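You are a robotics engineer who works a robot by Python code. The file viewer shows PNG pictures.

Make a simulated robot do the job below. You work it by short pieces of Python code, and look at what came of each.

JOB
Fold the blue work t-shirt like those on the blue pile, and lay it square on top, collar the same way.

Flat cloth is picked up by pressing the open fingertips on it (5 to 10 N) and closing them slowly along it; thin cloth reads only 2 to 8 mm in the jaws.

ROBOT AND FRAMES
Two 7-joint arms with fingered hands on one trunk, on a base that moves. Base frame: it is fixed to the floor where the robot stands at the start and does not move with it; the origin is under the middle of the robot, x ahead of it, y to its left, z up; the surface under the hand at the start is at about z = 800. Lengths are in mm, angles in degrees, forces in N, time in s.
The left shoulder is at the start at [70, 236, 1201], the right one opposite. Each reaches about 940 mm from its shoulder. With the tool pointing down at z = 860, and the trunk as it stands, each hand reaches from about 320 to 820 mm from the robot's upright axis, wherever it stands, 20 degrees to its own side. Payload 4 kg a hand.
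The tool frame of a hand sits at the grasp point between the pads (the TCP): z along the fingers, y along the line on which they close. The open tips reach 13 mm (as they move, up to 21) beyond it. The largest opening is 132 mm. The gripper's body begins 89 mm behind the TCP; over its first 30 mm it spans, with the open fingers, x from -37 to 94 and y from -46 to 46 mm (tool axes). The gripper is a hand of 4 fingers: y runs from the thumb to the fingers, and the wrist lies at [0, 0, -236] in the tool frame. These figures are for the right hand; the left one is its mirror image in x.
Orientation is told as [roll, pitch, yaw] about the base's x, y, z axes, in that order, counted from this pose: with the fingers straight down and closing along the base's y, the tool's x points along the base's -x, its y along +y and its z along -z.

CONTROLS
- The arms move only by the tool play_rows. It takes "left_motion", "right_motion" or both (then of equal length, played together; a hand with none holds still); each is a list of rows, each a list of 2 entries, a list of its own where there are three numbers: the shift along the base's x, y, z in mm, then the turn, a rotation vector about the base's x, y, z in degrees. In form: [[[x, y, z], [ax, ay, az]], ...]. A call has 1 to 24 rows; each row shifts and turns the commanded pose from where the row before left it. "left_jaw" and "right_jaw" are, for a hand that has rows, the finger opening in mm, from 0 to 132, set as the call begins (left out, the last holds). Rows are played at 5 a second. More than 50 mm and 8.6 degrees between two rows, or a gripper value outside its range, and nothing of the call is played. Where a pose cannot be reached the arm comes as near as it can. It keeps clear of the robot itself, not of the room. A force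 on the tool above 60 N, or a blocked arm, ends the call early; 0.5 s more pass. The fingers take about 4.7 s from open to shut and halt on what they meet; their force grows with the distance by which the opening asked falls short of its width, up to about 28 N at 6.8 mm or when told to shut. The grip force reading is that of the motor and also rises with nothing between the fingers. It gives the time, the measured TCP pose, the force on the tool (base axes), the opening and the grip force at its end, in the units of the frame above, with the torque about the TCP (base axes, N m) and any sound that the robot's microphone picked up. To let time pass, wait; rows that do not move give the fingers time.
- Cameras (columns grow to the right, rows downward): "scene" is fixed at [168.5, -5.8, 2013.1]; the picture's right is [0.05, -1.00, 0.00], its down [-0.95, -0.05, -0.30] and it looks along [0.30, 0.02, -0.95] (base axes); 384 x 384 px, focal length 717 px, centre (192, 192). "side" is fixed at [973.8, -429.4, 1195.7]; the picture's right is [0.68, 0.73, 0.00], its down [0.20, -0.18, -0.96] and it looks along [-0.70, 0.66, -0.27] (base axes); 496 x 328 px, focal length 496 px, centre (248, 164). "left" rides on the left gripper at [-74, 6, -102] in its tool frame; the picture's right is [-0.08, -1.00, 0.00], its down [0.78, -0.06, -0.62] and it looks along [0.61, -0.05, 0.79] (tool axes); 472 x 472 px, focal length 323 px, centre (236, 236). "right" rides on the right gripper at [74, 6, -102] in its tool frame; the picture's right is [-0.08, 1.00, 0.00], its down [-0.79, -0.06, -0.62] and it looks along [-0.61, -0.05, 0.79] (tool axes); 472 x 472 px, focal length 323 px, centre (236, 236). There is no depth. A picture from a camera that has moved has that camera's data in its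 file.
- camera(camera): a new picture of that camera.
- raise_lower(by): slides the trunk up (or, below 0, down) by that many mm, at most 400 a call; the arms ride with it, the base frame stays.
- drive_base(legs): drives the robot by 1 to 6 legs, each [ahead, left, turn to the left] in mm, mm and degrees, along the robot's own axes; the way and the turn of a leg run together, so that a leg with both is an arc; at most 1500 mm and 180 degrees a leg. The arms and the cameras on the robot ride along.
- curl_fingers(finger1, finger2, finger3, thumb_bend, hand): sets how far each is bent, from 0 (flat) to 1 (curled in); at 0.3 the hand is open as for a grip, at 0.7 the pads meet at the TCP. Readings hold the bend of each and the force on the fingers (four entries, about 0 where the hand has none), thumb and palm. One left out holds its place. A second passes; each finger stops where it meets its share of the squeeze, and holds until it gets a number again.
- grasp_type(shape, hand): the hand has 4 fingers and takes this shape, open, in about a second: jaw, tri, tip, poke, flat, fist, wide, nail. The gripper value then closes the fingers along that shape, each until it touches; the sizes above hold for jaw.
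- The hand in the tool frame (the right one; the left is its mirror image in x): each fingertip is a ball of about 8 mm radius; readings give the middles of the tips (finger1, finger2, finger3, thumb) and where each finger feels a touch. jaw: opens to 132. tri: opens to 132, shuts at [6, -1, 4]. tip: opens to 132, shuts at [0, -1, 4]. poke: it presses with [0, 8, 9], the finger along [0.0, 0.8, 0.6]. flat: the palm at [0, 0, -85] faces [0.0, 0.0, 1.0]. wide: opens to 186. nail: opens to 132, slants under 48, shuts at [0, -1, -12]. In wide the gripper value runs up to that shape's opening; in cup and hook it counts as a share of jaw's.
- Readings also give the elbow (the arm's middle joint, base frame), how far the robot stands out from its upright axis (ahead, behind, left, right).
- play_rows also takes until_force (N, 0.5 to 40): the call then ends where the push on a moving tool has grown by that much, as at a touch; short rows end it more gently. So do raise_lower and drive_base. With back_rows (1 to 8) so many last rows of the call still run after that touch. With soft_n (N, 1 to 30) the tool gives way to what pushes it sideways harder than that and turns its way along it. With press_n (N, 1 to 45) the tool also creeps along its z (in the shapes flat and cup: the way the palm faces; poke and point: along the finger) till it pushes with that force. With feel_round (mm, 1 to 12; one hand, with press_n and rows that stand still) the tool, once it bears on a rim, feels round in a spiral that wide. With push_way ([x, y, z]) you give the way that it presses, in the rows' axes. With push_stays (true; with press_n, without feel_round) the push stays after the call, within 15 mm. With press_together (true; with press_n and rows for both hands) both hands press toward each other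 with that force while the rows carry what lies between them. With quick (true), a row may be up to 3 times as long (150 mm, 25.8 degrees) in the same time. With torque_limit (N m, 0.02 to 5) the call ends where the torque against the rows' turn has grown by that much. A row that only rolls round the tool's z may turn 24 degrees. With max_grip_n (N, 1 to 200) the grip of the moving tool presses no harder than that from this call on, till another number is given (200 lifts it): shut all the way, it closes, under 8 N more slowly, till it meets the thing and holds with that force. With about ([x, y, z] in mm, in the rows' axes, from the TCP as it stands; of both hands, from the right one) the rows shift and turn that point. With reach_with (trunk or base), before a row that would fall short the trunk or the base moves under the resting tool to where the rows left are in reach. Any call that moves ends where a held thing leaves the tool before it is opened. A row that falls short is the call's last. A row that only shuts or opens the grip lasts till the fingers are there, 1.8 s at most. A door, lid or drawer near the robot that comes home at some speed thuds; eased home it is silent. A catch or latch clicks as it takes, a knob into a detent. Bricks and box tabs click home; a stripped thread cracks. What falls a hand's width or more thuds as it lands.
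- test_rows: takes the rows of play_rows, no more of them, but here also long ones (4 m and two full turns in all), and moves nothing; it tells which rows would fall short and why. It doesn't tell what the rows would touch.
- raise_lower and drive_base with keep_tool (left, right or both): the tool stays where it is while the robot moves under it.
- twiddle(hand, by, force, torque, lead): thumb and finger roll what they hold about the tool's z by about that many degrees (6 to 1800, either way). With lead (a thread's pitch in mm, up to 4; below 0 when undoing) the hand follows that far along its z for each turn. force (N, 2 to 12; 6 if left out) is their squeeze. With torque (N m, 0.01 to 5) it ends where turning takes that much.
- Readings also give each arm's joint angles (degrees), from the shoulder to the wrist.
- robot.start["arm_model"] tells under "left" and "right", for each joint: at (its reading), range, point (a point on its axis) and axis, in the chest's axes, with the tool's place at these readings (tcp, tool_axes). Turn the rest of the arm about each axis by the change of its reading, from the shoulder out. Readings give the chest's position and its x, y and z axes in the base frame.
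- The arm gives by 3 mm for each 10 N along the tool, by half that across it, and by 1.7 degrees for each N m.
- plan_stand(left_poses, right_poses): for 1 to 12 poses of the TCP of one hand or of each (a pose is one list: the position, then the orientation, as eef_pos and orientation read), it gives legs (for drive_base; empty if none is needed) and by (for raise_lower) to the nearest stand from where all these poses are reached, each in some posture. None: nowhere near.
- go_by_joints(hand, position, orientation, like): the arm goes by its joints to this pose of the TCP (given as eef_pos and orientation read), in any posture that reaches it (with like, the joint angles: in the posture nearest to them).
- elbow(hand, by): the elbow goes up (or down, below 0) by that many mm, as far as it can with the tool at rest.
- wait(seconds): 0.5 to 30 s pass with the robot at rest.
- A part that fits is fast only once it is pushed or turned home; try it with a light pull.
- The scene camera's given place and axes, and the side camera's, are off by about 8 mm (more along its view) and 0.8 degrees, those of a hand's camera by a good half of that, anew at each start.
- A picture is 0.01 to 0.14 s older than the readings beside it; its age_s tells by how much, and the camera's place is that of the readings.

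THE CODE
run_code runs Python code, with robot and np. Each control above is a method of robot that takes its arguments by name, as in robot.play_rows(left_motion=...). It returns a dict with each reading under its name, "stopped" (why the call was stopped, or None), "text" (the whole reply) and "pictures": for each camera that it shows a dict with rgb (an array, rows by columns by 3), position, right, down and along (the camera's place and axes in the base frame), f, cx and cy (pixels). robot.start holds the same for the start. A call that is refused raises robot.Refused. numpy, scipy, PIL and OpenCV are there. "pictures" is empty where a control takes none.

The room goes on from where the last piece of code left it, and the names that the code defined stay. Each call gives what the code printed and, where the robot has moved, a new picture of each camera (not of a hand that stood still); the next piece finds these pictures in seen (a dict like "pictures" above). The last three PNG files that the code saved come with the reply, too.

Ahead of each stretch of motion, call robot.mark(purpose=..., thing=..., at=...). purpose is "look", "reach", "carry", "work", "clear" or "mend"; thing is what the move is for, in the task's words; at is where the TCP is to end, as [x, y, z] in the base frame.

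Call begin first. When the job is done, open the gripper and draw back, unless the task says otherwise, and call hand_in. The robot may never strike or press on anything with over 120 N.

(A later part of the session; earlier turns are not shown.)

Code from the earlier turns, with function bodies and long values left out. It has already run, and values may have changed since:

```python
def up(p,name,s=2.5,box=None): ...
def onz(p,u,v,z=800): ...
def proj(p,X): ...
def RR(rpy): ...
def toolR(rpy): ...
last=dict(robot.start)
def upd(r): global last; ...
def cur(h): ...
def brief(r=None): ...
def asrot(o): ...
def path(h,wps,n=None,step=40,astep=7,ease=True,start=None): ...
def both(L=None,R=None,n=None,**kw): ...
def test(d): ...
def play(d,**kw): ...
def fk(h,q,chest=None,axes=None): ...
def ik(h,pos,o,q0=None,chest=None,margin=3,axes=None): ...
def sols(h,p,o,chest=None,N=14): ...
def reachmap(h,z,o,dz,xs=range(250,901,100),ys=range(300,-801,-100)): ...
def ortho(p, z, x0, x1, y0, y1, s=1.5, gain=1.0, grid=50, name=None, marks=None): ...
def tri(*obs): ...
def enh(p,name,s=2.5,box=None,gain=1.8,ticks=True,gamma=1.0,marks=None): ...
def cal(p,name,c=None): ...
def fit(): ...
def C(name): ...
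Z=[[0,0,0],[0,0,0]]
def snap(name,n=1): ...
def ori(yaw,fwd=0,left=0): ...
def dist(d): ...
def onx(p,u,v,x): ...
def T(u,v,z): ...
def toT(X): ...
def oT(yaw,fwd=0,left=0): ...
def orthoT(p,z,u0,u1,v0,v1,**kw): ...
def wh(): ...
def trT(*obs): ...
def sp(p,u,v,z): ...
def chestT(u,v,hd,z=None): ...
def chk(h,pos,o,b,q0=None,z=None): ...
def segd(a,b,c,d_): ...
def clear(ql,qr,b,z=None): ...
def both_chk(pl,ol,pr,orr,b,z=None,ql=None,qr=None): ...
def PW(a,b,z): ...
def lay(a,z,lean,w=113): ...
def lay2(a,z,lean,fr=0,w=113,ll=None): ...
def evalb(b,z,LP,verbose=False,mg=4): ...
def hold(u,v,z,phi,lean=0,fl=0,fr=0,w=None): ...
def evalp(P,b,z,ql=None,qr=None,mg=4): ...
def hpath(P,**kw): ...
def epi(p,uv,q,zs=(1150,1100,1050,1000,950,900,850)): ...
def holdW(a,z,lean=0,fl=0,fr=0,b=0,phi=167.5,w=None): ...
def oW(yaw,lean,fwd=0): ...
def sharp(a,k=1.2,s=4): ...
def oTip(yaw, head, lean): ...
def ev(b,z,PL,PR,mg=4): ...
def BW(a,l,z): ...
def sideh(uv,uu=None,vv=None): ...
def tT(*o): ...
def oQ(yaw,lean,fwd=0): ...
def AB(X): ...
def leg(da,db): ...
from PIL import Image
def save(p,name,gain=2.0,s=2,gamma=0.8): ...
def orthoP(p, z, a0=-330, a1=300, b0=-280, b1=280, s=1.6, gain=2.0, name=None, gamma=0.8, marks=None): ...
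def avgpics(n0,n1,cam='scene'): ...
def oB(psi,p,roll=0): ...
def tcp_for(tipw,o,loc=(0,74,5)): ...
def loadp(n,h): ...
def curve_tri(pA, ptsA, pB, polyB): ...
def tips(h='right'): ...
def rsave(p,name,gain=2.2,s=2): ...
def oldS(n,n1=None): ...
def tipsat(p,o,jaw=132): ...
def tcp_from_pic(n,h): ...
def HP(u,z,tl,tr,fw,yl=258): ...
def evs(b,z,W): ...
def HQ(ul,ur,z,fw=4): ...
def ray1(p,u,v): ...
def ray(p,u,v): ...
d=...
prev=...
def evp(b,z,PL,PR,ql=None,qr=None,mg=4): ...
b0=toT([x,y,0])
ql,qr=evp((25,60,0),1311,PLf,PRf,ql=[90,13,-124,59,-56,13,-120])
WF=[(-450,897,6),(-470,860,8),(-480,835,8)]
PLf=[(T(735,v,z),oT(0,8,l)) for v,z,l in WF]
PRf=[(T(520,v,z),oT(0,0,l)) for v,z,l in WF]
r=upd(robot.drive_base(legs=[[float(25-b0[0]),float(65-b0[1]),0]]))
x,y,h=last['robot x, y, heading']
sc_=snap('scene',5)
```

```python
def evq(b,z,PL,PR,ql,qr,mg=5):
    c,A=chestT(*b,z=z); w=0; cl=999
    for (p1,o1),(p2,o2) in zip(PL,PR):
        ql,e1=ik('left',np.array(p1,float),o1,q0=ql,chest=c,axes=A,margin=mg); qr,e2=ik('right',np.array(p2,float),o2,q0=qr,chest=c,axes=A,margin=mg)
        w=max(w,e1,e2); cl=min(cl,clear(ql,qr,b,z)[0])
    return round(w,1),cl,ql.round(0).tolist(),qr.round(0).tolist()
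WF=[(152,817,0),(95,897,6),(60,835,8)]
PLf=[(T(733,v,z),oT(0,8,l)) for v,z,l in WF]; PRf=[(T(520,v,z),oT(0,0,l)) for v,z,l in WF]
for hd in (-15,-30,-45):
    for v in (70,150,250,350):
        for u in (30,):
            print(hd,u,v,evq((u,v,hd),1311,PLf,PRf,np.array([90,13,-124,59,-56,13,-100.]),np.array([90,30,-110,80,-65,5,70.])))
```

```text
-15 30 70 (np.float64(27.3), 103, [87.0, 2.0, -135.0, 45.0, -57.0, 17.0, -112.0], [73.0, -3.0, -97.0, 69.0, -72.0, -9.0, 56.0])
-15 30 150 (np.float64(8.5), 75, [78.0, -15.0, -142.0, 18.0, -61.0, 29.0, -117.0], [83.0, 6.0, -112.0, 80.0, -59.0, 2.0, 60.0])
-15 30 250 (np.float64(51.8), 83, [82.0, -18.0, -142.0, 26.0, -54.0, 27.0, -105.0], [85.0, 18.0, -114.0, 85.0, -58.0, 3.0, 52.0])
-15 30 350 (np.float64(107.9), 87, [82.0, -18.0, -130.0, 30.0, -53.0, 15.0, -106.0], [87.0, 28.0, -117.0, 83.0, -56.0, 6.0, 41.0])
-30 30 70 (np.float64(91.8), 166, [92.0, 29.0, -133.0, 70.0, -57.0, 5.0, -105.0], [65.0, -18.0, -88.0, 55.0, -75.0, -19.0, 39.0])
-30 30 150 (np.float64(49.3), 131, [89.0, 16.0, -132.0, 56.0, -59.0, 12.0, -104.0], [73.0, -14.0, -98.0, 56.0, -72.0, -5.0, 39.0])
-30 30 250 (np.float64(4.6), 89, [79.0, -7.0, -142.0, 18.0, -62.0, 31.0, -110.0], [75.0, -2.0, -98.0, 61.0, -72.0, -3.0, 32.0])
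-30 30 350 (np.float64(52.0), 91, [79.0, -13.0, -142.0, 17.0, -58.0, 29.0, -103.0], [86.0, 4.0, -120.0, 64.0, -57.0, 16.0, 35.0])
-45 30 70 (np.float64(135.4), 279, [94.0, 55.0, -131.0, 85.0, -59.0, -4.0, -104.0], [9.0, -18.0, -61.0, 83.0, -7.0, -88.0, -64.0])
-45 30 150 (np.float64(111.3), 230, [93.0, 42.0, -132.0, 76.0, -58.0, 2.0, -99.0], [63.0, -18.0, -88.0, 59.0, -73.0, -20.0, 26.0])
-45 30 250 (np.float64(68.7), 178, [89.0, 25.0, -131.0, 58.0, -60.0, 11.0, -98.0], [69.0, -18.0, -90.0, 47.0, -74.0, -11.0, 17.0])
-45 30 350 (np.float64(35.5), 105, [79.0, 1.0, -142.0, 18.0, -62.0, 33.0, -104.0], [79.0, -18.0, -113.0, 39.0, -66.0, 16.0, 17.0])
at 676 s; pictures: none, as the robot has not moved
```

```python
def pose6(p,o): return [*np.round(p,1).tolist(),*o.as_euler('xyz',degrees=True).round(1).tolist()]
res=[]
for fl,ll,fr,lr in [(12,-10,5,12),(18,-12,12,15)]:
  WF=[(152,817),(110,897),(90,835)]
  PLf=[(T(733,v,z),oT(0,fl,ll)) for v,z in WF]; PRf=[(T(520,v,z),oT(0,fr,lr)) for v,z in WF]
  for hd in (0,-10,-20):
    for v in (20,80,140):
      for z in (1230,1311):
        o_=evq((45,v,hd),z,PLf,PRf,np.array([80,20,-105,59,-60,13,-110.]),np.array([85,20,-100,80,-65,5,70.]))
        if o_[0]<3: print((fl,ll,fr,lr),hd,v,z,o_)
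print(last['stands out'])
```

```text
(12, -10, 5, 12) 0 20 1230 (np.float64(0.0), 185, [90.0, 15.0, -111.0, 64.0, -56.0, 6.0, -128.0], [85.0, 11.0, -100.0, 96.0, -67.0, -10.0, 84.0])
(12, -10, 5, 12) 0 20 1311 (np.float64(0.0), 181, [82.0, 11.0, -115.0, 55.0, -49.0, 6.0, -130.0], [78.0, 9.0, -106.0, 89.0, -59.0, -14.0, 77.0])
(12, -10, 5, 12) 0 80 1230 (np.float64(0.0), 188, [89.0, 6.0, -111.0, 57.0, -57.0, 7.0, -125.0], [85.0, 20.0, -101.0, 104.0, -66.0, -10.0, 81.0])
(12, -10, 5, 12) 0 80 1311 (np.float64(0.0), 184, [81.0, 2.0, -115.0, 48.0, -50.0, 7.0, -128.0], [78.0, 18.0, -106.0, 96.0, -58.0, -15.0, 74.0])
(12, -10, 5, 12) 0 140 1230 (np.float64(0.0), 187, [88.0, -4.0, -112.0, 47.0, -57.0, 9.0, -123.0], [86.0, 30.0, -102.0, 109.0, -65.0, -10.0, 77.0])
(12, -10, 5, 12) 0 140 1311 (np.float64(0.0), 179, [80.0, -9.0, -119.0, 35.0, -50.0, 12.0, -126.0], [79.0, 28.0, -107.0, 102.0, -57.0, -15.0, 69.0])
(12, -10, 5, 12) -10 20 1230 (np.float64(0.0), 200, [90.0, 32.0, -109.0, 77.0, -57.0, -0.0, -124.0], [85.0, -2.0, -101.0, 86.0, -66.0, -6.0, 77.0])
(12, -10, 5, 12) -10 20 1311 (np.float64(0.0), 200, [83.0, 29.0, -112.0, 70.0, -49.0, -1.0, -127.0], [78.0, -4.0, -107.0, 79.0, -59.0, -10.0, 71.0])
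(12, -10, 5, 12) -10 80 1230 (np.float64(0.0), 200, [90.0, 24.0, -108.0, 73.0, -58.0, -0.0, -120.0], [85.0, 7.0, -101.0, 94.0, -66.0, -7.0, 75.0])
(12, -10, 5, 12) -10 80 1311 (np.float64(0.0), 200, [82.0, 20.0, -112.0, 65.0, -50.0, -1.0, -123.0], [78.0, 6.0, -107.0, 87.0, -58.0, -11.0, 69.0])
(12, -10, 5, 12) -10 140 1230 (np.float64(0.0), 200, [89.0, 15.0, -108.0, 65.0, -58.0, 1.0, -117.0], [86.0, 17.0, -101.0, 100.0, -65.0, -7.0, 71.0])
(12, -10, 5, 12) -10 140 1311 (np.float64(0.0), 200, [81.0, 11.0, -112.0, 57.0, -51.0, 1.0, -121.0], [79.0, 15.0, -107.0, 92.0, -57.0, -11.0, 65.0])
(12, -10, 5, 12) -20 80 1230 (np.float64(0.0), 200, [90.0, 41.0, -107.0, 85.0, -59.0, -5.0, -116.0], [86.0, -5.0, -102.0, 84.0, -65.0, -3.0, 69.0])
(12, -10, 5, 12) -20 80 1311 (np.float64(0.0), 200, [82.0, 37.0, -111.0, 78.0, -49.0, -6.0, -120.0], [79.0, -7.0, -108.0, 76.0, -58.0, -6.0, 63.0])
(12, -10, 5, 12) -20 140 1230 (np.float64(0.0), 200, [89.0, 32.0, -107.0, 79.0, -59.0, -4.0, -113.0], [86.0, 4.0, -102.0, 90.0, -65.0, -3.0, 65.0])
(12, -10, 5, 12) -20 140 1311 (np.float64(0.0), 200, [82.0, 29.0, -110.0, 71.0, -51.0, -6.0, -116.0], [79.0, 1.0, -108.0, 82.0, -57.0, -6.0, 60.0])
(18, -12, 12, 15) 0 20 1230 (np.float64(0.0), 200, [89.0, 20.0, -109.0, 73.0, -51.0, -3.0, -126.0], [84.0, 14.0, -101.0, 103.0, -63.0, -20.0, 86.0])
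(18, -12, 12, 15) 0 20 1311 (np.float64(0.0), 200, [82.0, 16.0, -113.0, 65.0, -43.0, -3.0, -129.0], [77.0, 12.0, -107.0, 96.0, -54.0, -24.0, 77.0])
(18, -12, 12, 15) 0 80 1230 (np.float64(0.0), 200, [88.0, 12.0, -109.0, 67.0, -52.0, -3.0, -123.0], [84.0, 24.0, -102.0, 110.0, -62.0, -20.0, 82.0])
(18, -12, 12, 15) 0 80 1311 (np.float64(0.0), 200, [81.0, 8.0, -113.0, 59.0, -44.0, -3.0, -126.0], [77.0, 22.0, -108.0, 103.0, -52.0, -25.0, 73.0])
(18, -12, 12, 15) 0 140 1230 (np.float64(0.0), 200, [88.0, 2.0, -109.0, 59.0, -53.0, -1.0, -120.0], [84.0, 34.0, -102.0, 115.0, -60.0, -19.0, 76.0])
(18, -12, 12, 15) 0 140 1311 (np.float64(0.0), 200, [80.0, -2.0, -114.0, 50.0, -45.0, -1.0, -124.0], [77.0, 32.0, -109.0, 108.0, -49.0, -24.0, 67.0])
(18, -12, 12, 15) -10 20 1230 (np.float64(0.0), 200, [89.0, 37.0, -108.0, 85.0, -52.0, -8.0, -123.0], [84.0, 2.0, -101.0, 94.0, -62.0, -16.0, 79.0])
(18, -12, 12, 15) -10 20 1311 (np.float64(0.0), 200, [82.0, 33.0, -112.0, 77.0, -43.0, -9.0, -126.0], [77.0, 0.0, -108.0, 87.0, -53.0, -20.0, 72.0])
(18, -12, 12, 15) -10 80 1230 (np.float64(0.0), 200, [89.0, 28.0, -108.0, 80.0, -53.0, -8.0, -118.0], [84.0, 11.0, -102.0, 101.0, -61.0, -16.0, 76.0])
(18, -12, 12, 15) -10 80 1311 (np.float64(0.0), 200, [81.0, 25.0, -112.0, 73.0, -44.0, -9.0, -122.0], [77.0, 10.0, -108.0, 94.0, -52.0, -20.0, 68.0])
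(18, -12, 12, 15) -10 140 1230 (np.float64(0.0), 200, [88.0, 19.0, -108.0, 74.0, -54.0, -8.0, -115.0], [85.0, 21.0, -102.0, 107.0, -60.0, -16.0, 71.0])
(18, -12, 12, 15) -10 140 1311 (np.float64(0.0), 200, [81.0, 16.0, -111.0, 66.0, -46.0, -9.0, -119.0], [78.0, 19.0, -109.0, 99.0, -50.0, -20.0, 64.0])
(18, -12, 12, 15) -20 20 1230 (np.float64(2.6), 200, [88.0, 53.0, -107.0, 95.0, -53.0, -12.0, -121.0], [72.0, -9.0, -88.0, 82.0, -72.0, -23.0, 64.0])
(18, -12, 12, 15) -20 20 1311 (np.float64(0.7), 200, [81.0, 49.0, -111.0, 88.0, -42.0, -13.0, -125.0], [55.0, -8.0, -81.0, 73.0, -69.0, -38.0, 45.0])
(18, -12, 12, 15) -20 80 1230 (np.float64(0.0), 200, [88.0, 45.0, -107.0, 91.0, -54.0, -13.0, -116.0], [84.0, -1.0, -102.0, 92.0, -60.0, -12.0, 70.0])
(18, -12, 12, 15) -20 80 1311 (np.float64(0.0), 200, [81.0, 41.0, -111.0, 84.0, -44.0, -14.0, -120.0], [77.0, -2.0, -109.0, 85.0, -52.0, -15.0, 63.0])
(18, -12, 12, 15) -20 140 1230 (np.float64(0.0), 200, [88.0, 36.0, -107.0, 86.0, -55.0, -13.0, -111.0], [85.0, 9.0, -102.0, 97.0, -59.0, -12.0, 66.0])
(18, -12, 12, 15) -20 140 1311 (np.float64(0.0), 200, [81.0, 32.0, -111.0, 79.0, -45.0, -14.0, -116.0], [78.0, 7.0, -109.0, 90.0, -50.0, -15.0, 59.0])
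[760.0, 290.0, 380.0, 500.0]
at 676 s; pictures: none, as the robot has not moved
```

```python
for fl,ll,fr,lr in [(10,-4,6,3),(12,-5,10,2)]:
  WF=[(152,817),(110,897)]
  PLf=[(T(733,v,z),oT(0,fl,ll)) for v,z in WF]; PRf=[(T(520,v,z),oT(0,fr,lr)) for v,z in WF]
  for u,v,hd in [(20,68,0),(45,68,0),(45,68,-10),(45,90,-15),(45,120,-20)]:
        o_=evq((u,v,hd),1311,PLf,PRf,np.array([80,20,-105,59,-60,13,-110.]),np.array([85,20,-100,80,-65,5,70.]))
        print((fl,ll,fr,lr),u,v,hd,o_)
d=both(L=[(T(735,175,885),oT(30,10,-4)),(T(733,154,860),oT(0,10,-4)),(T(733,152,817),oT(0,10,-4))],R=[(T(540,0,915),oT(30,4,2)),(T(520,148,865),oT(0,6,3)),(T(520,150,817),oT(0,6,3))],step=34,astep=7.5)
r=test(d)
pl=snap('left',3); orthoT(pl,810,640,800,80,230,s=5,gain=3.0,name='a.png',grid=20);
```

```text
(10, -4, 6, 3) 20 68 0 (np.float64(0.0), 101, [89.0, -3.0, -123.0, 41.0, -56.0, 19.0, -127.0], [86.0, 6.0, -104.0, 88.0, -72.0, -9.0, 82.0])
(10, -4, 6, 3) 45 68 0 (np.float64(0.0), 127, [89.0, 3.0, -116.0, 52.0, -59.0, 9.0, -126.0], [86.0, 7.0, -103.0, 94.0, -73.0, -11.0, 86.0])
(10, -4, 6, 3) 45 68 -10 (np.float64(0.0), 158, [90.0, 22.0, -112.0, 68.0, -61.0, 2.0, -121.0], [86.0, -6.0, -104.0, 83.0, -72.0, -8.0, 79.0])
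(10, -4, 6, 3) 45 90 -15 (np.float64(0.0), 169, [90.0, 27.0, -111.0, 73.0, -61.0, -1.0, -118.0], [86.0, -9.0, -105.0, 81.0, -71.0, -7.0, 75.0])
(10, -4, 6, 3) 45 120 -20 (np.float64(0.0), 177, [90.0, 31.0, -111.0, 76.0, -62.0, -3.0, -114.0], [82.0, -9.0, -100.0, 79.0, -75.0, -10.0, 68.0])
(12, -5, 10, 2) 20 68 0 (np.float64(0.0), 117, [89.0, 1.0, -119.0, 46.0, -56.0, 12.0, -128.0], [86.0, 5.0, -105.0, 91.0, -72.0, -14.0, 85.0])
(12, -5, 10, 2) 45 68 0 (np.float64(0.0), 138, [89.0, 6.0, -114.0, 57.0, -58.0, 6.0, -125.0], [86.0, 6.0, -104.0, 96.0, -74.0, -15.0, 90.0])
(12, -5, 10, 2) 45 68 -10 (np.float64(0.0), 168, [90.0, 24.0, -112.0, 72.0, -59.0, -1.0, -120.0], [86.0, -6.0, -105.0, 86.0, -72.0, -13.0, 82.0])
(12, -5, 10, 2) 45 90 -15 (np.float64(0.0), 179, [90.0, 29.0, -111.0, 76.0, -60.0, -4.0, -117.0], [86.0, -9.0, -105.0, 84.0, -71.0, -12.0, 78.0])
(12, -5, 10, 2) 45 120 -20 (np.float64(0.0), 188, [89.0, 33.0, -110.0, 79.0, -60.0, -5.0, -113.0], [85.0, -9.0, -104.0, 83.0, -72.0, -13.0, 72.0])
every row is in reach
left fingertips at the last pose, as now bent (base frame): [[688.0, 364.0, 815.0], [666.0, 358.0, 811.0], [644.0, 352.0, 807.0], [681.0, 294.0, 817.0]]
right fingertips at the last pose, as now bent (base frame): [[437.0, 299.0, 811.0], [460.0, 304.0, 814.0], [482.0, 310.0, 816.0], [476.0, 240.0, 811.0]]
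at 676 s; pictures: scene, side, a.png
```

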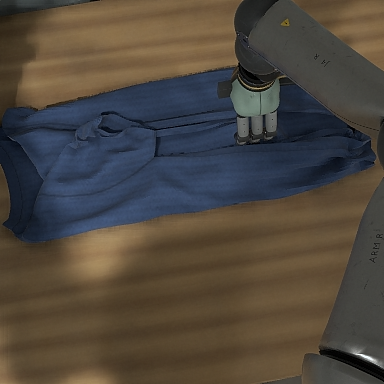

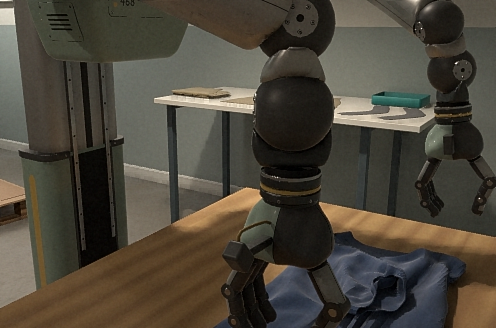

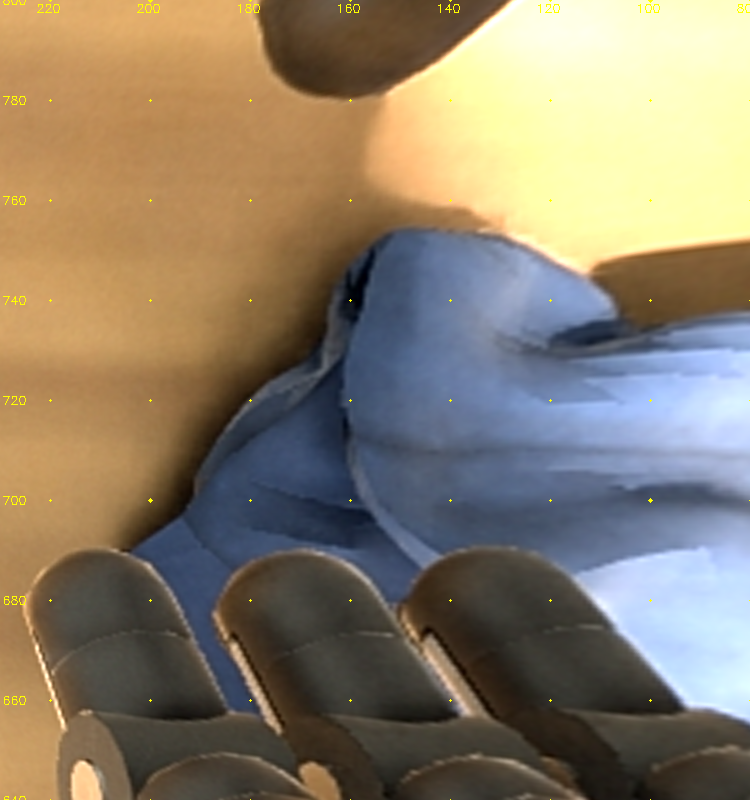

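```python
oL_=oT(0,11,-4); oR_=oT(0,9,2)
d=both(L=[(T(731,175,885),oT(30,10,-4)),(T(730,155,858),oL_),(T(729,152,829),oL_)],R=[(T(540,0,915),oT(30,5,2)),(T(517,148,870),oR_),(T(516,152,828),oR_)],step=34,astep=7.5)
r=test(d)
if 'short' not in r['text']:
    r=play(d,left_jaw=52,right_jaw=52)
    print(clear(np.array(last['left_joint angles']),np.array(last['right_joint angles']),(20,68,0)))
    r=upd(robot.play_rows(left_motion=[[[0,0,-3],[0,0,0]]]*2+[Z]*3,right_motion=[[[0,0,-3],[0,0,0]]]*2+[Z]*3,press_n=4)); brief(r)
    pl=snap('left',1); pr=snap('right',1); Image.fromarray(np.hstack([enh(pl,None,s=1.4,gain=2.6,ticks=False),enh(pr,None,s=1.4,gain=2.3,ticks=False)])).save('h.png')
```

```text
every row is in reach
left fingertips at the last pose, as now bent (base frame): [[683.0, 362.0, 827.0], [662.0, 357.0, 822.0], [640.0, 351.0, 818.0], [677.0, 293.0, 829.0]]
right fingertips at the last pose, as now bent (base frame): [[433.0, 299.0, 820.0], [455.0, 305.0, 824.0], [477.0, 311.0, 827.0], [472.0, 241.0, 823.0]]
t 680.0 stopped None
  left [668.5, 326.1, 830.0] [-4.0, -10.9, 14.6] F [-0.1, 0.2, 0.6] open 52.1 grip 0.1 J [84.0, 2.8, -125.2, 45.4, -48.6, 13.0, -127.1]
  right [462.9, 274.0, 827.7] [1.8, -9.0, 14.4] F [-0.5, 0.4, -1.2] open 52.1 grip 0.0 J [78.4, -2.6, -108.2, 78.5, -67.1, -16.8, 80.5]
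(121, [[434.0, 295.0, 1265.0], [427.0, -122.0, 1240.0]])
t 681.4 stopped None
  left [669.6, 325.7, 820.2] [-3.9, -10.9, 14.6] F [-0.1, 0.3, 2.5] open 52.2 grip 0.1 J [82.5, 1.4, -126.1, 42.2, -47.9, 14.1, -127.8]
  right [463.5, 274.2, 817.3] [1.6, -9.0, 14.4] F [-0.5, -0.3, 3.8] open 52.2 grip 0.1 J [77.3, -3.2, -108.9, 76.7, -66.2, -17.1, 79.4]
at 681 s; pictures: scene, right, left, side, h.png
```

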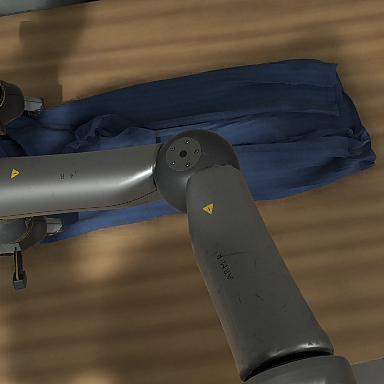

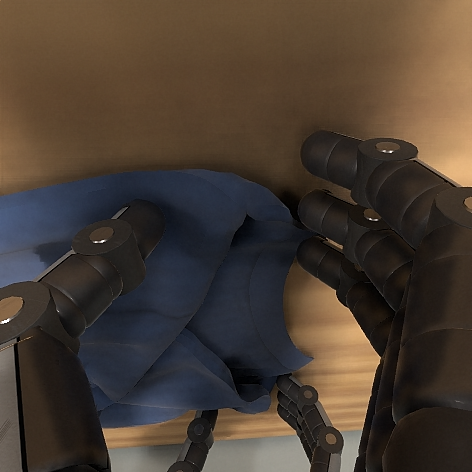

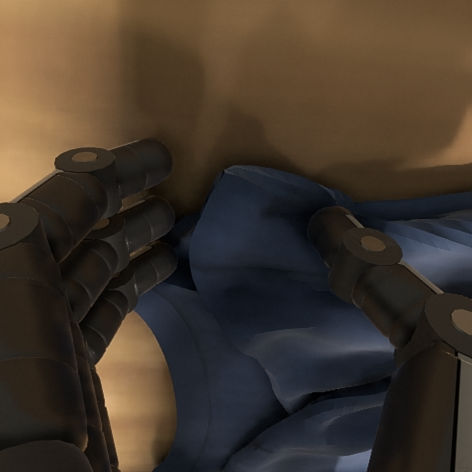

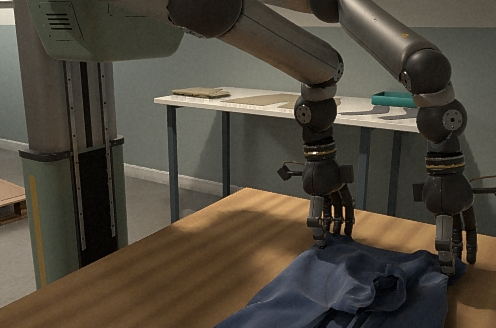

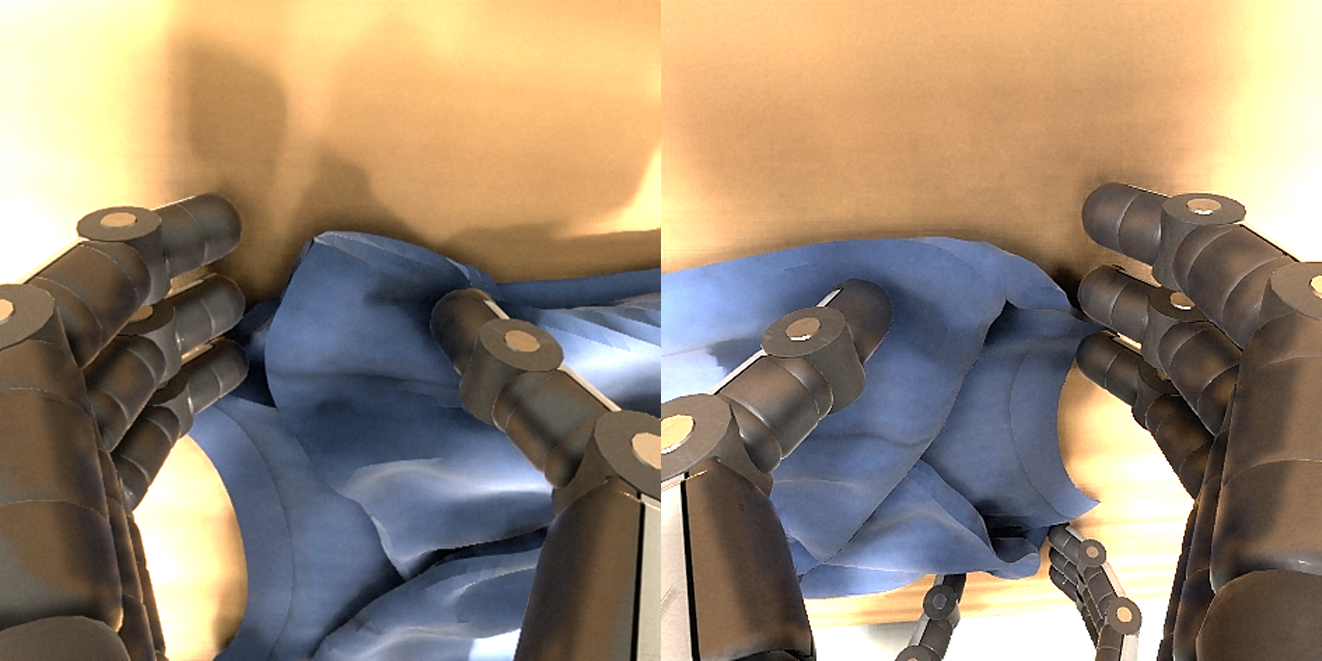

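```python
r=upd(robot.play_rows(left_motion=[Z]*9,right_motion=[Z]*9,left_jaw=0,right_jaw=0,press_n=4)); brief(r); print(last['left_fingertips'],last['right_fingertips'])
pl=snap('left',1); pr=snap('right',1); Image.fromarray(np.hstack([enh(pl,None,s=1.4,gain=2.6,ticks=False),enh(pr,None,s=1.4,gain=2.3,ticks=False)])).save('a.png')
robot.mark(purpose='work',thing='blue work t-shirt: fold the top half over the hem',at=T(622,-478,835).round(0).tolist())
d=both(L=[(T(730,145,850),oT(0,11,-3)),(T(731,120,890),oT(0,11,0)),(T(731,92,905),oT(0,11,2))],R=[(T(515,145,850),oT(0,9,4)),(T(514,120,890),oT(0,9,8)),(T(514,92,905),oT(0,9,12))],step=16,astep=4)
r=test(d)
if 'short' not in r['text']:
    r=play(d); print(last['left_fingertips'],last['right_fingertips'])
    pl=snap('left',1); pr=snap('right',1); Image.fromarray(np.hstack([enh(pl,None,s=1.4,gain=2.6,ticks=False),enh(pr,None,s=1.4,gain=2.3,ticks=False)])).save('h.png')
    ps=snap('side',2); enh(ps,'s.png',s=4,box=(250,170,496,328),gain=2.2);
```

```text
t 687.5 stopped None
  left [670.5, 325.1, 816.3] [-4.0, -10.9, 14.6] F [-1.0, 0.1, 4.0] open 0.0 grip 28.2 J [81.8, 0.8, -126.5, 40.8, -47.6, 14.6, -128.0]
  right [464.2, 273.6, 817.2] [1.9, -9.1, 14.4] F [0.1, -1.4, 2.7] open 0.0 grip 27.3 J [77.2, -2.8, -108.8, 76.9, -65.9, -17.2, 79.2]
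[[-22.5, -13.8, -1.6], [-0.4, 13.3, 8.5], [22.9, -6.3, 0.4], [0.1, -1.0, 1.6]] [[22.9, -13.9, -1.6], [0.3, 10.7, 7.8], [-22.5, -11.1, -0.6], [0.0, -4.7, -0.6]]
every row is in reach
left fingertips at the last pose, as now bent (base frame): [[710.0, 262.0, 909.0], [683.0, 283.0, 895.0], [665.0, 259.0, 898.0], [686.0, 269.0, 902.0]]
right fingertips at the last pose, as now bent (base frame): [[456.0, 198.0, 898.0], [473.0, 229.0, 897.0], [500.0, 211.0, 905.0], [476.0, 212.0, 903.0]]
t 690.6 stopped None
  left [685.7, 269.5, 902.9] [1.7, -11.0, 14.4] F [0.0, 0.8, 0.4] open 0.0 grip 12.2 J [90.0, -8.5, -126.5, 39.3, -59.4, 17.2, -123.5]
  right [475.3, 216.2, 902.8] [12.1, -8.7, 12.8] F [-0.2, 0.4, -1.5] open 0.0 grip 13.0 J [83.2, 18.0, -101.3, 101.6, -64.7, -16.4, 80.7]
[[-23.2, -7.2, 2.5], [0.0, 14.1, 7.8], [23.1, -1.9, 2.4], [0.2, -2.0, 1.7]] [[22.5, -6.8, 2.4], [0.7, 10.0, 9.4], [-22.9, -5.7, 1.6], [-0.2, -3.3, -1.1]]
at 691 s; pictures: scene, right, left, side, a.png, h.png, s.png
```

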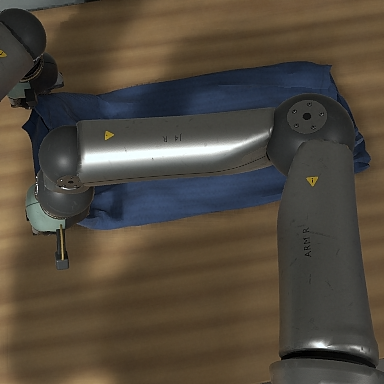

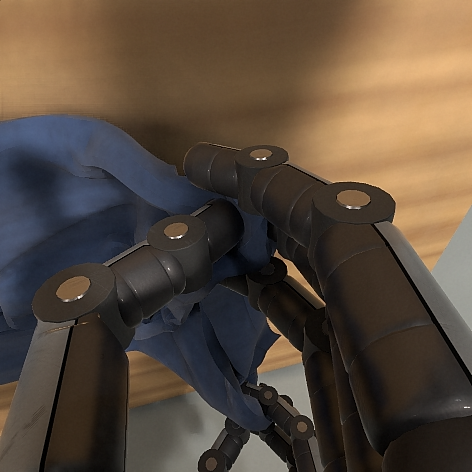

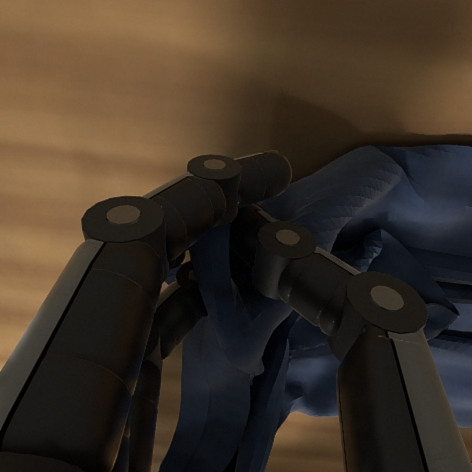

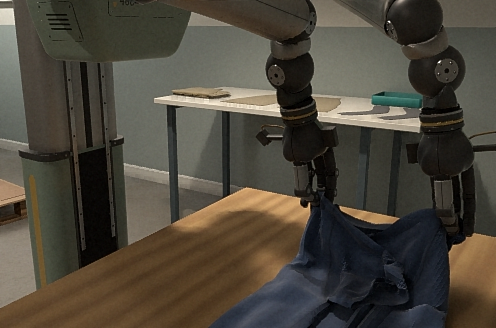

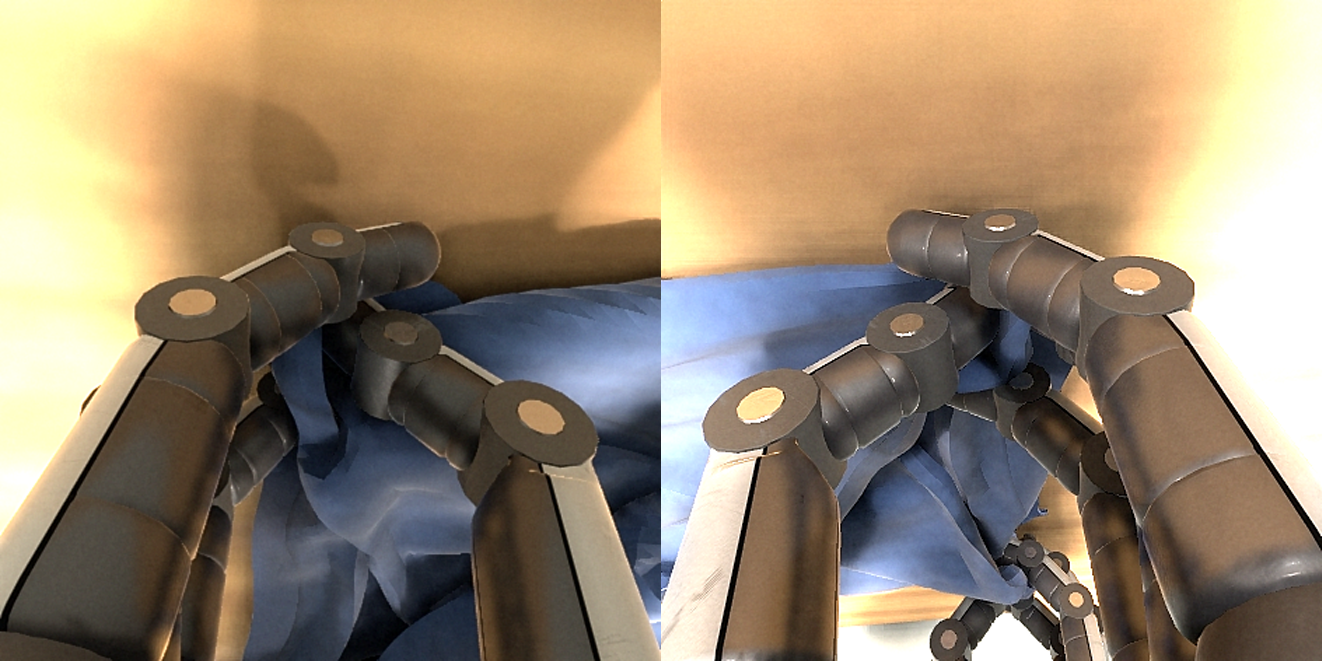

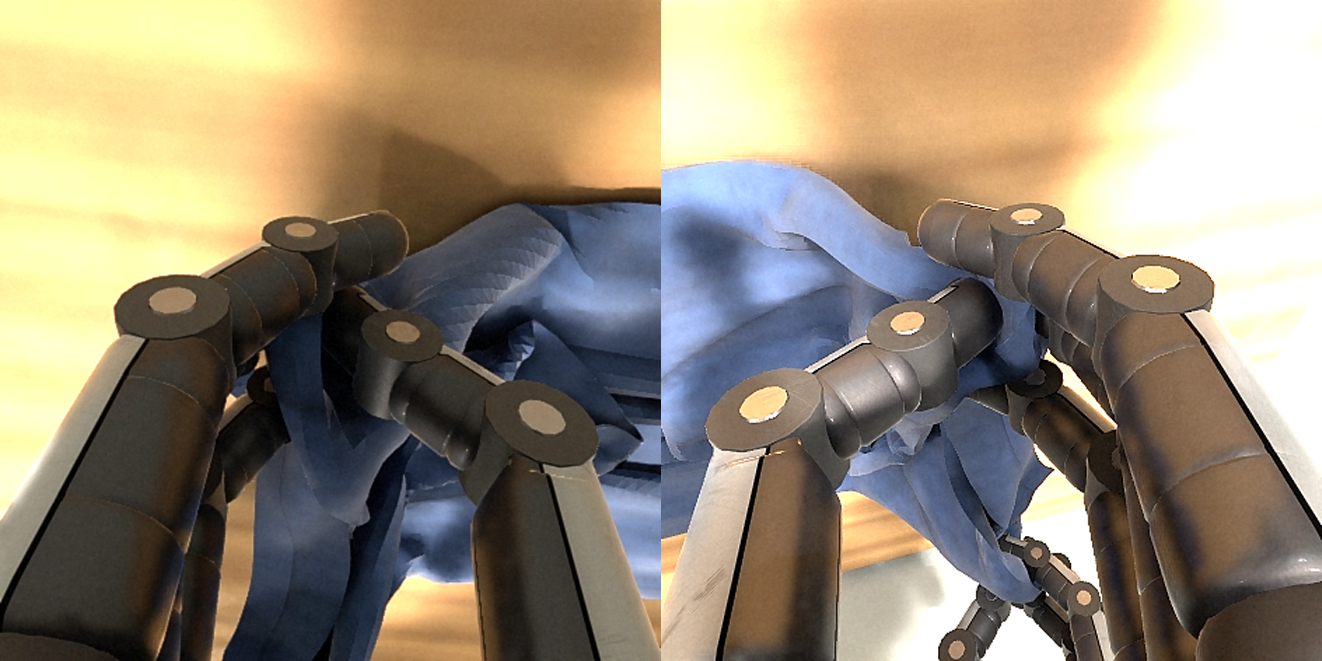

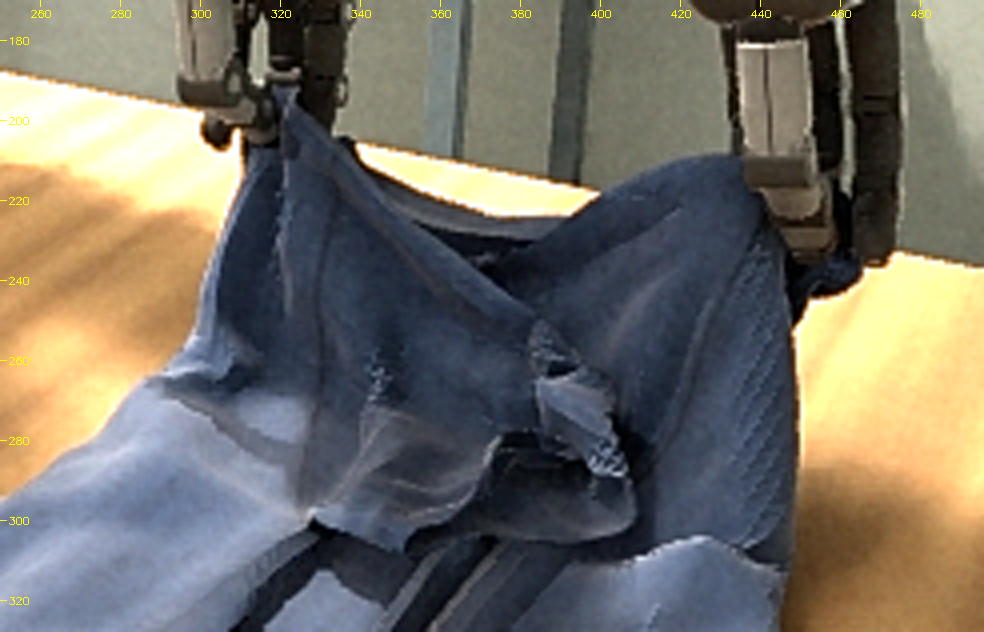

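```python
r=upd(robot.drive_base(legs=[[0,-520,0]])); brief(r); x,y,h=last['robot x, y, heading']; print(toT([x,y,0]),h,toT(cur('left')[0]).round(0),toT(cur('right')[0]).round(0),last['left_fingertips'],last['right_fingertips'])
sc_=snap('scene',3); orthoT(sc_,820,400,850,-480,100,s=1.8,gain=2.2,name='a.png')
pl=snap('left',2); pr=snap('right',2); Image.fromarray(np.hstack([enh(pl,None,s=1.4,gain=2.6,ticks=False),enh(pr,None,s=1.4,gain=2.3,ticks=False)])).save('h.png')
```

```text
t 694.4 stopped None
  left [813.4, -238.1, 902.4] [2.0, -11.1, 14.2] F [-0.1, -0.2, 0.1] open 0.0 grip 12.6 J [90.0, -8.6, -126.7, 39.4, -59.5, 17.0, -123.4]
  right [602.6, -291.5, 903.3] [12.1, -8.7, 12.7] F [-0.4, 0.6, -1.5] open 0.0 grip 12.3 J [83.2, 18.0, -101.3, 101.7, -64.7, -16.4, 80.8]
[  23.6 -453.5    0. ] 13.9 [ 729. -432.  902.] [ 512. -431.  903.] [[-23.2, -7.2, 2.5], [0.0, 14.1, 7.8], [23.1, -1.9, 2.4], [0.2, -2.0, 1.7]] [[22.5, -6.8, 2.4], [0.7, 10.0, 9.4], [-22.9, -5.7, 1.6], [0.1, -4.1, -0.7]]
at 694 s; pictures: scene, right, left, side, a.png, h.png
```

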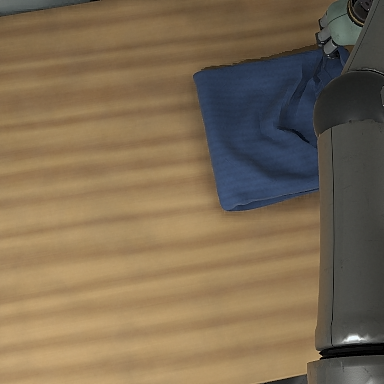

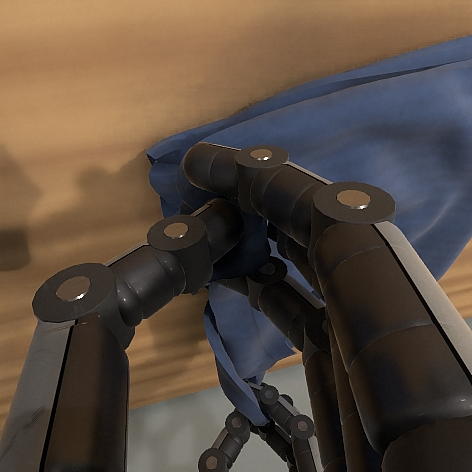

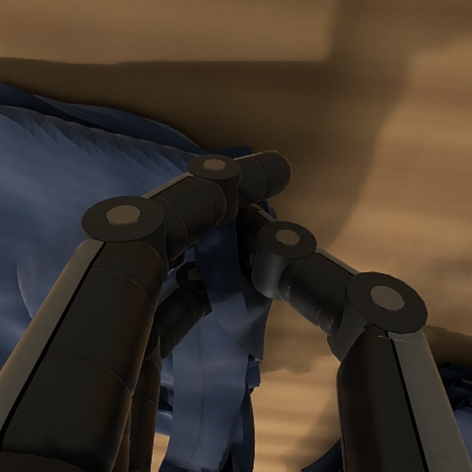

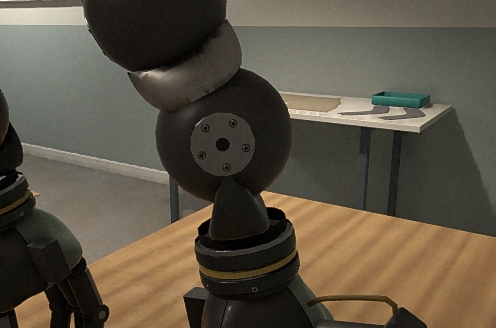

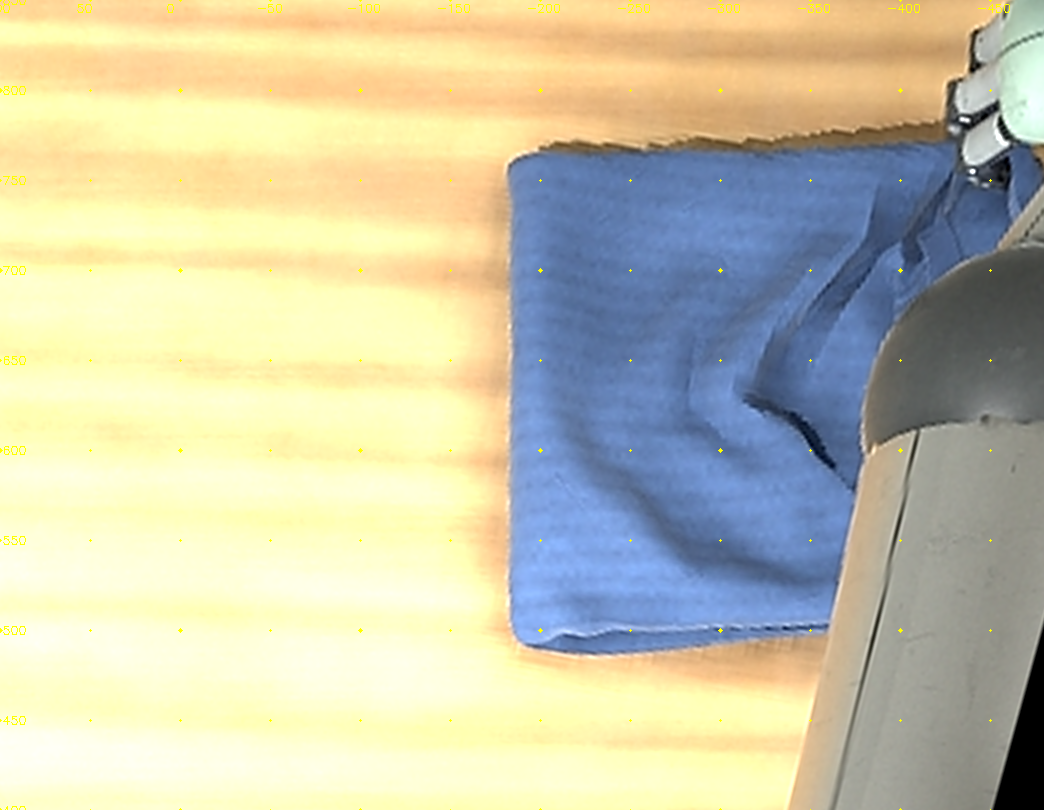

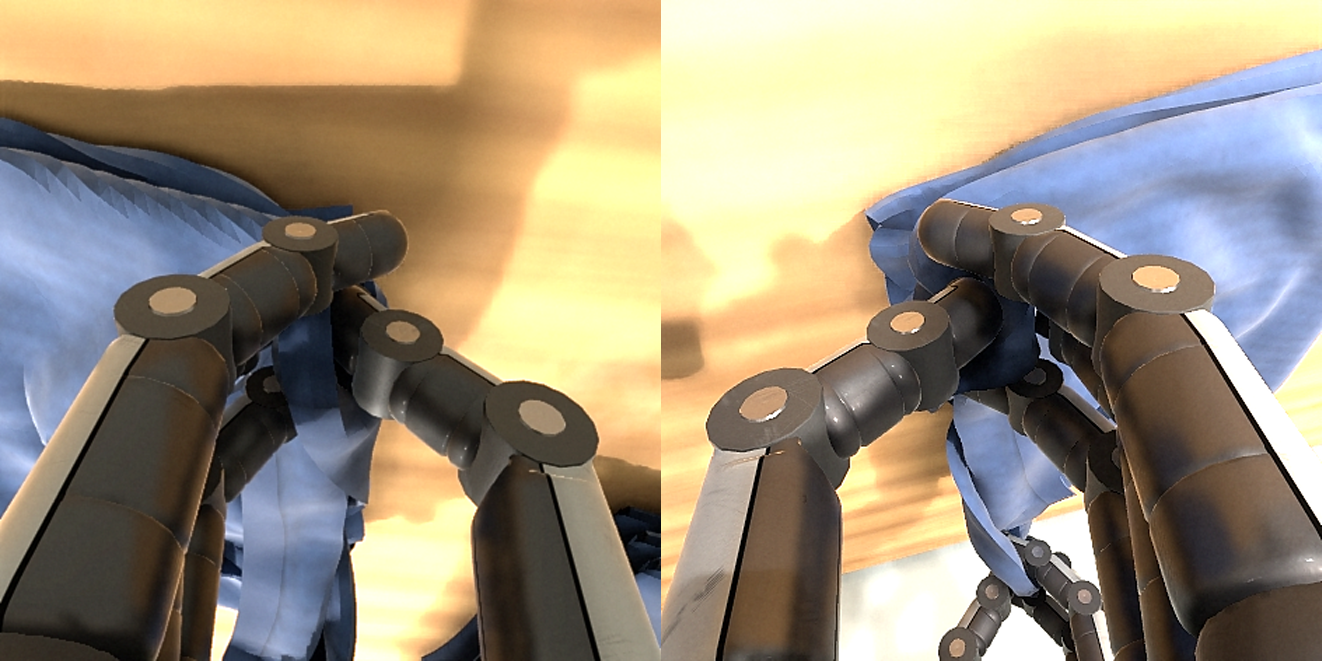

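```python
d=both(L=[(T(731,-452,875),oT(0,12,3)),(T(733,-464,850),oT(0,12,4)),(T(734,-467,834),oT(0,12,4))],R=[(T(510,-452,875),oT(0,8,12)),(T(509,-464,850),oT(0,7,12)),(T(508,-467,834),oT(0,6,12))],step=14,astep=4)
r=test(d)
if 'short' not in r['text']:
    r=play(d,until_force=6); print(last['left_fingertips'],last['right_fingertips'])
    sc_=snap('scene',3); orthoT(sc_,820,400,850,-480,100,s=1.8,gain=2.2,name='a.png')
    pl=snap('left',2); pr=snap('right',2); Image.fromarray(np.hstack([enh(pl,None,s=1.4,gain=2.6,ticks=False),enh(pr,None,s=1.4,gain=2.3,ticks=False)])).save('h.png')
```

```text
left hand would fall short: row 6, 7 (row 6: joint 2, 3 at its end (1 is at the shoulder); short by 13.0 mm and 1.0 degrees; another posture of the arm reaches the last pose; with reach_with the robot looks for a place from which the rows are in reach)
left fingertips at the last pose, as now bent (base frame): [[851.0, -272.0, 837.0], [824.0, -257.0, 827.0], [806.0, -278.0, 827.0], [827.0, -273.0, 833.0]]
right fingertips at the last pose, as now bent (base frame): [[587.0, -338.0, 828.0], [605.0, -315.0, 827.0], [631.0, -327.0, 833.0], [609.0, -331.0, 833.0]]
at 694 s; pictures: scene, side
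```

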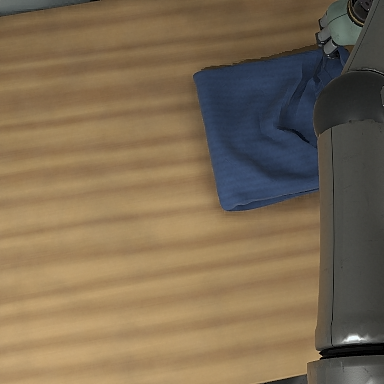

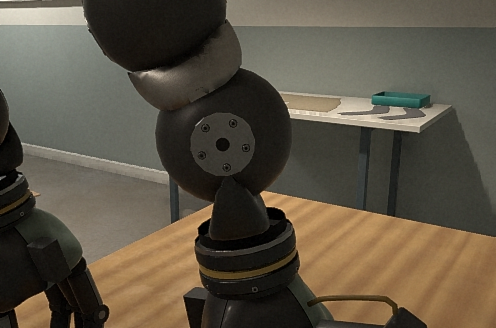

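```python
d=both(L=[(T(731,-452,875),oT(0,14,-2)),(T(733,-464,850),oT(0,16,-5)),(T(734,-467,835),oT(0,17,-6))],R=[(T(510,-452,875),oT(0,8,12)),(T(509,-464,850),oT(0,8,12)),(T(508,-467,834),oT(0,8,12))],step=14,astep=4)
r=test(d)
if 'short' not in r['text']:
    r=play(d,until_force=6); print(last['left_fingertips'],last['right_fingertips'])
    sc_=snap('scene',3); orthoT(sc_,820,400,850,-480,100,s=1.8,gain=2.2,name='a.png')
    pl=snap('left',2); pr=snap('right',2); Image.fromarray(np.hstack([enh(pl,None,s=1.4,gain=2.6,ticks=False),enh(pr,None,s=1.4,gain=2.3,ticks=False)])).save('h.png')
```

```text
every row is in reach
left fingertips at the last pose, as now bent (base frame): [[850.0, -272.0, 841.0], [826.0, -258.0, 826.0], [807.0, -279.0, 827.0], [827.0, -273.0, 835.0]]
right fingertips at the last pose, as now bent (base frame): [[587.0, -338.0, 827.0], [606.0, -315.0, 827.0], [631.0, -327.0, 834.0], [609.0, -331.0, 833.0]]
t 698.6 stopped None
  left [826.4, -271.5, 835.8] [-6.2, -16.9, 15.3] F [-1.0, 0.4, 0.9] open 0.0 grip 12.0 J [82.4, -6.2, -124.5, 41.3, -45.9, 7.9, -121.3]
  right [606.9, -326.5, 834.0] [12.2, -8.1, 13.7] F [0.3, 0.7, -0.3] open 0.0 grip 12.1 J [76.4, 22.7, -105.2, 98.9, -56.8, -19.9, 70.4]
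[[-23.2, -7.2, 2.5], [0.0, 14.1, 7.8], [23.1, -1.9, 2.4], [0.2, -2.0, 1.7]] [[22.5, -6.8, 2.4], [0.7, 10.0, 9.4], [-22.9, -5.7, 1.6], [0.1, -4.1, -0.7]]
at 699 s; pictures: scene, right, left, side, a.png, h.png
```

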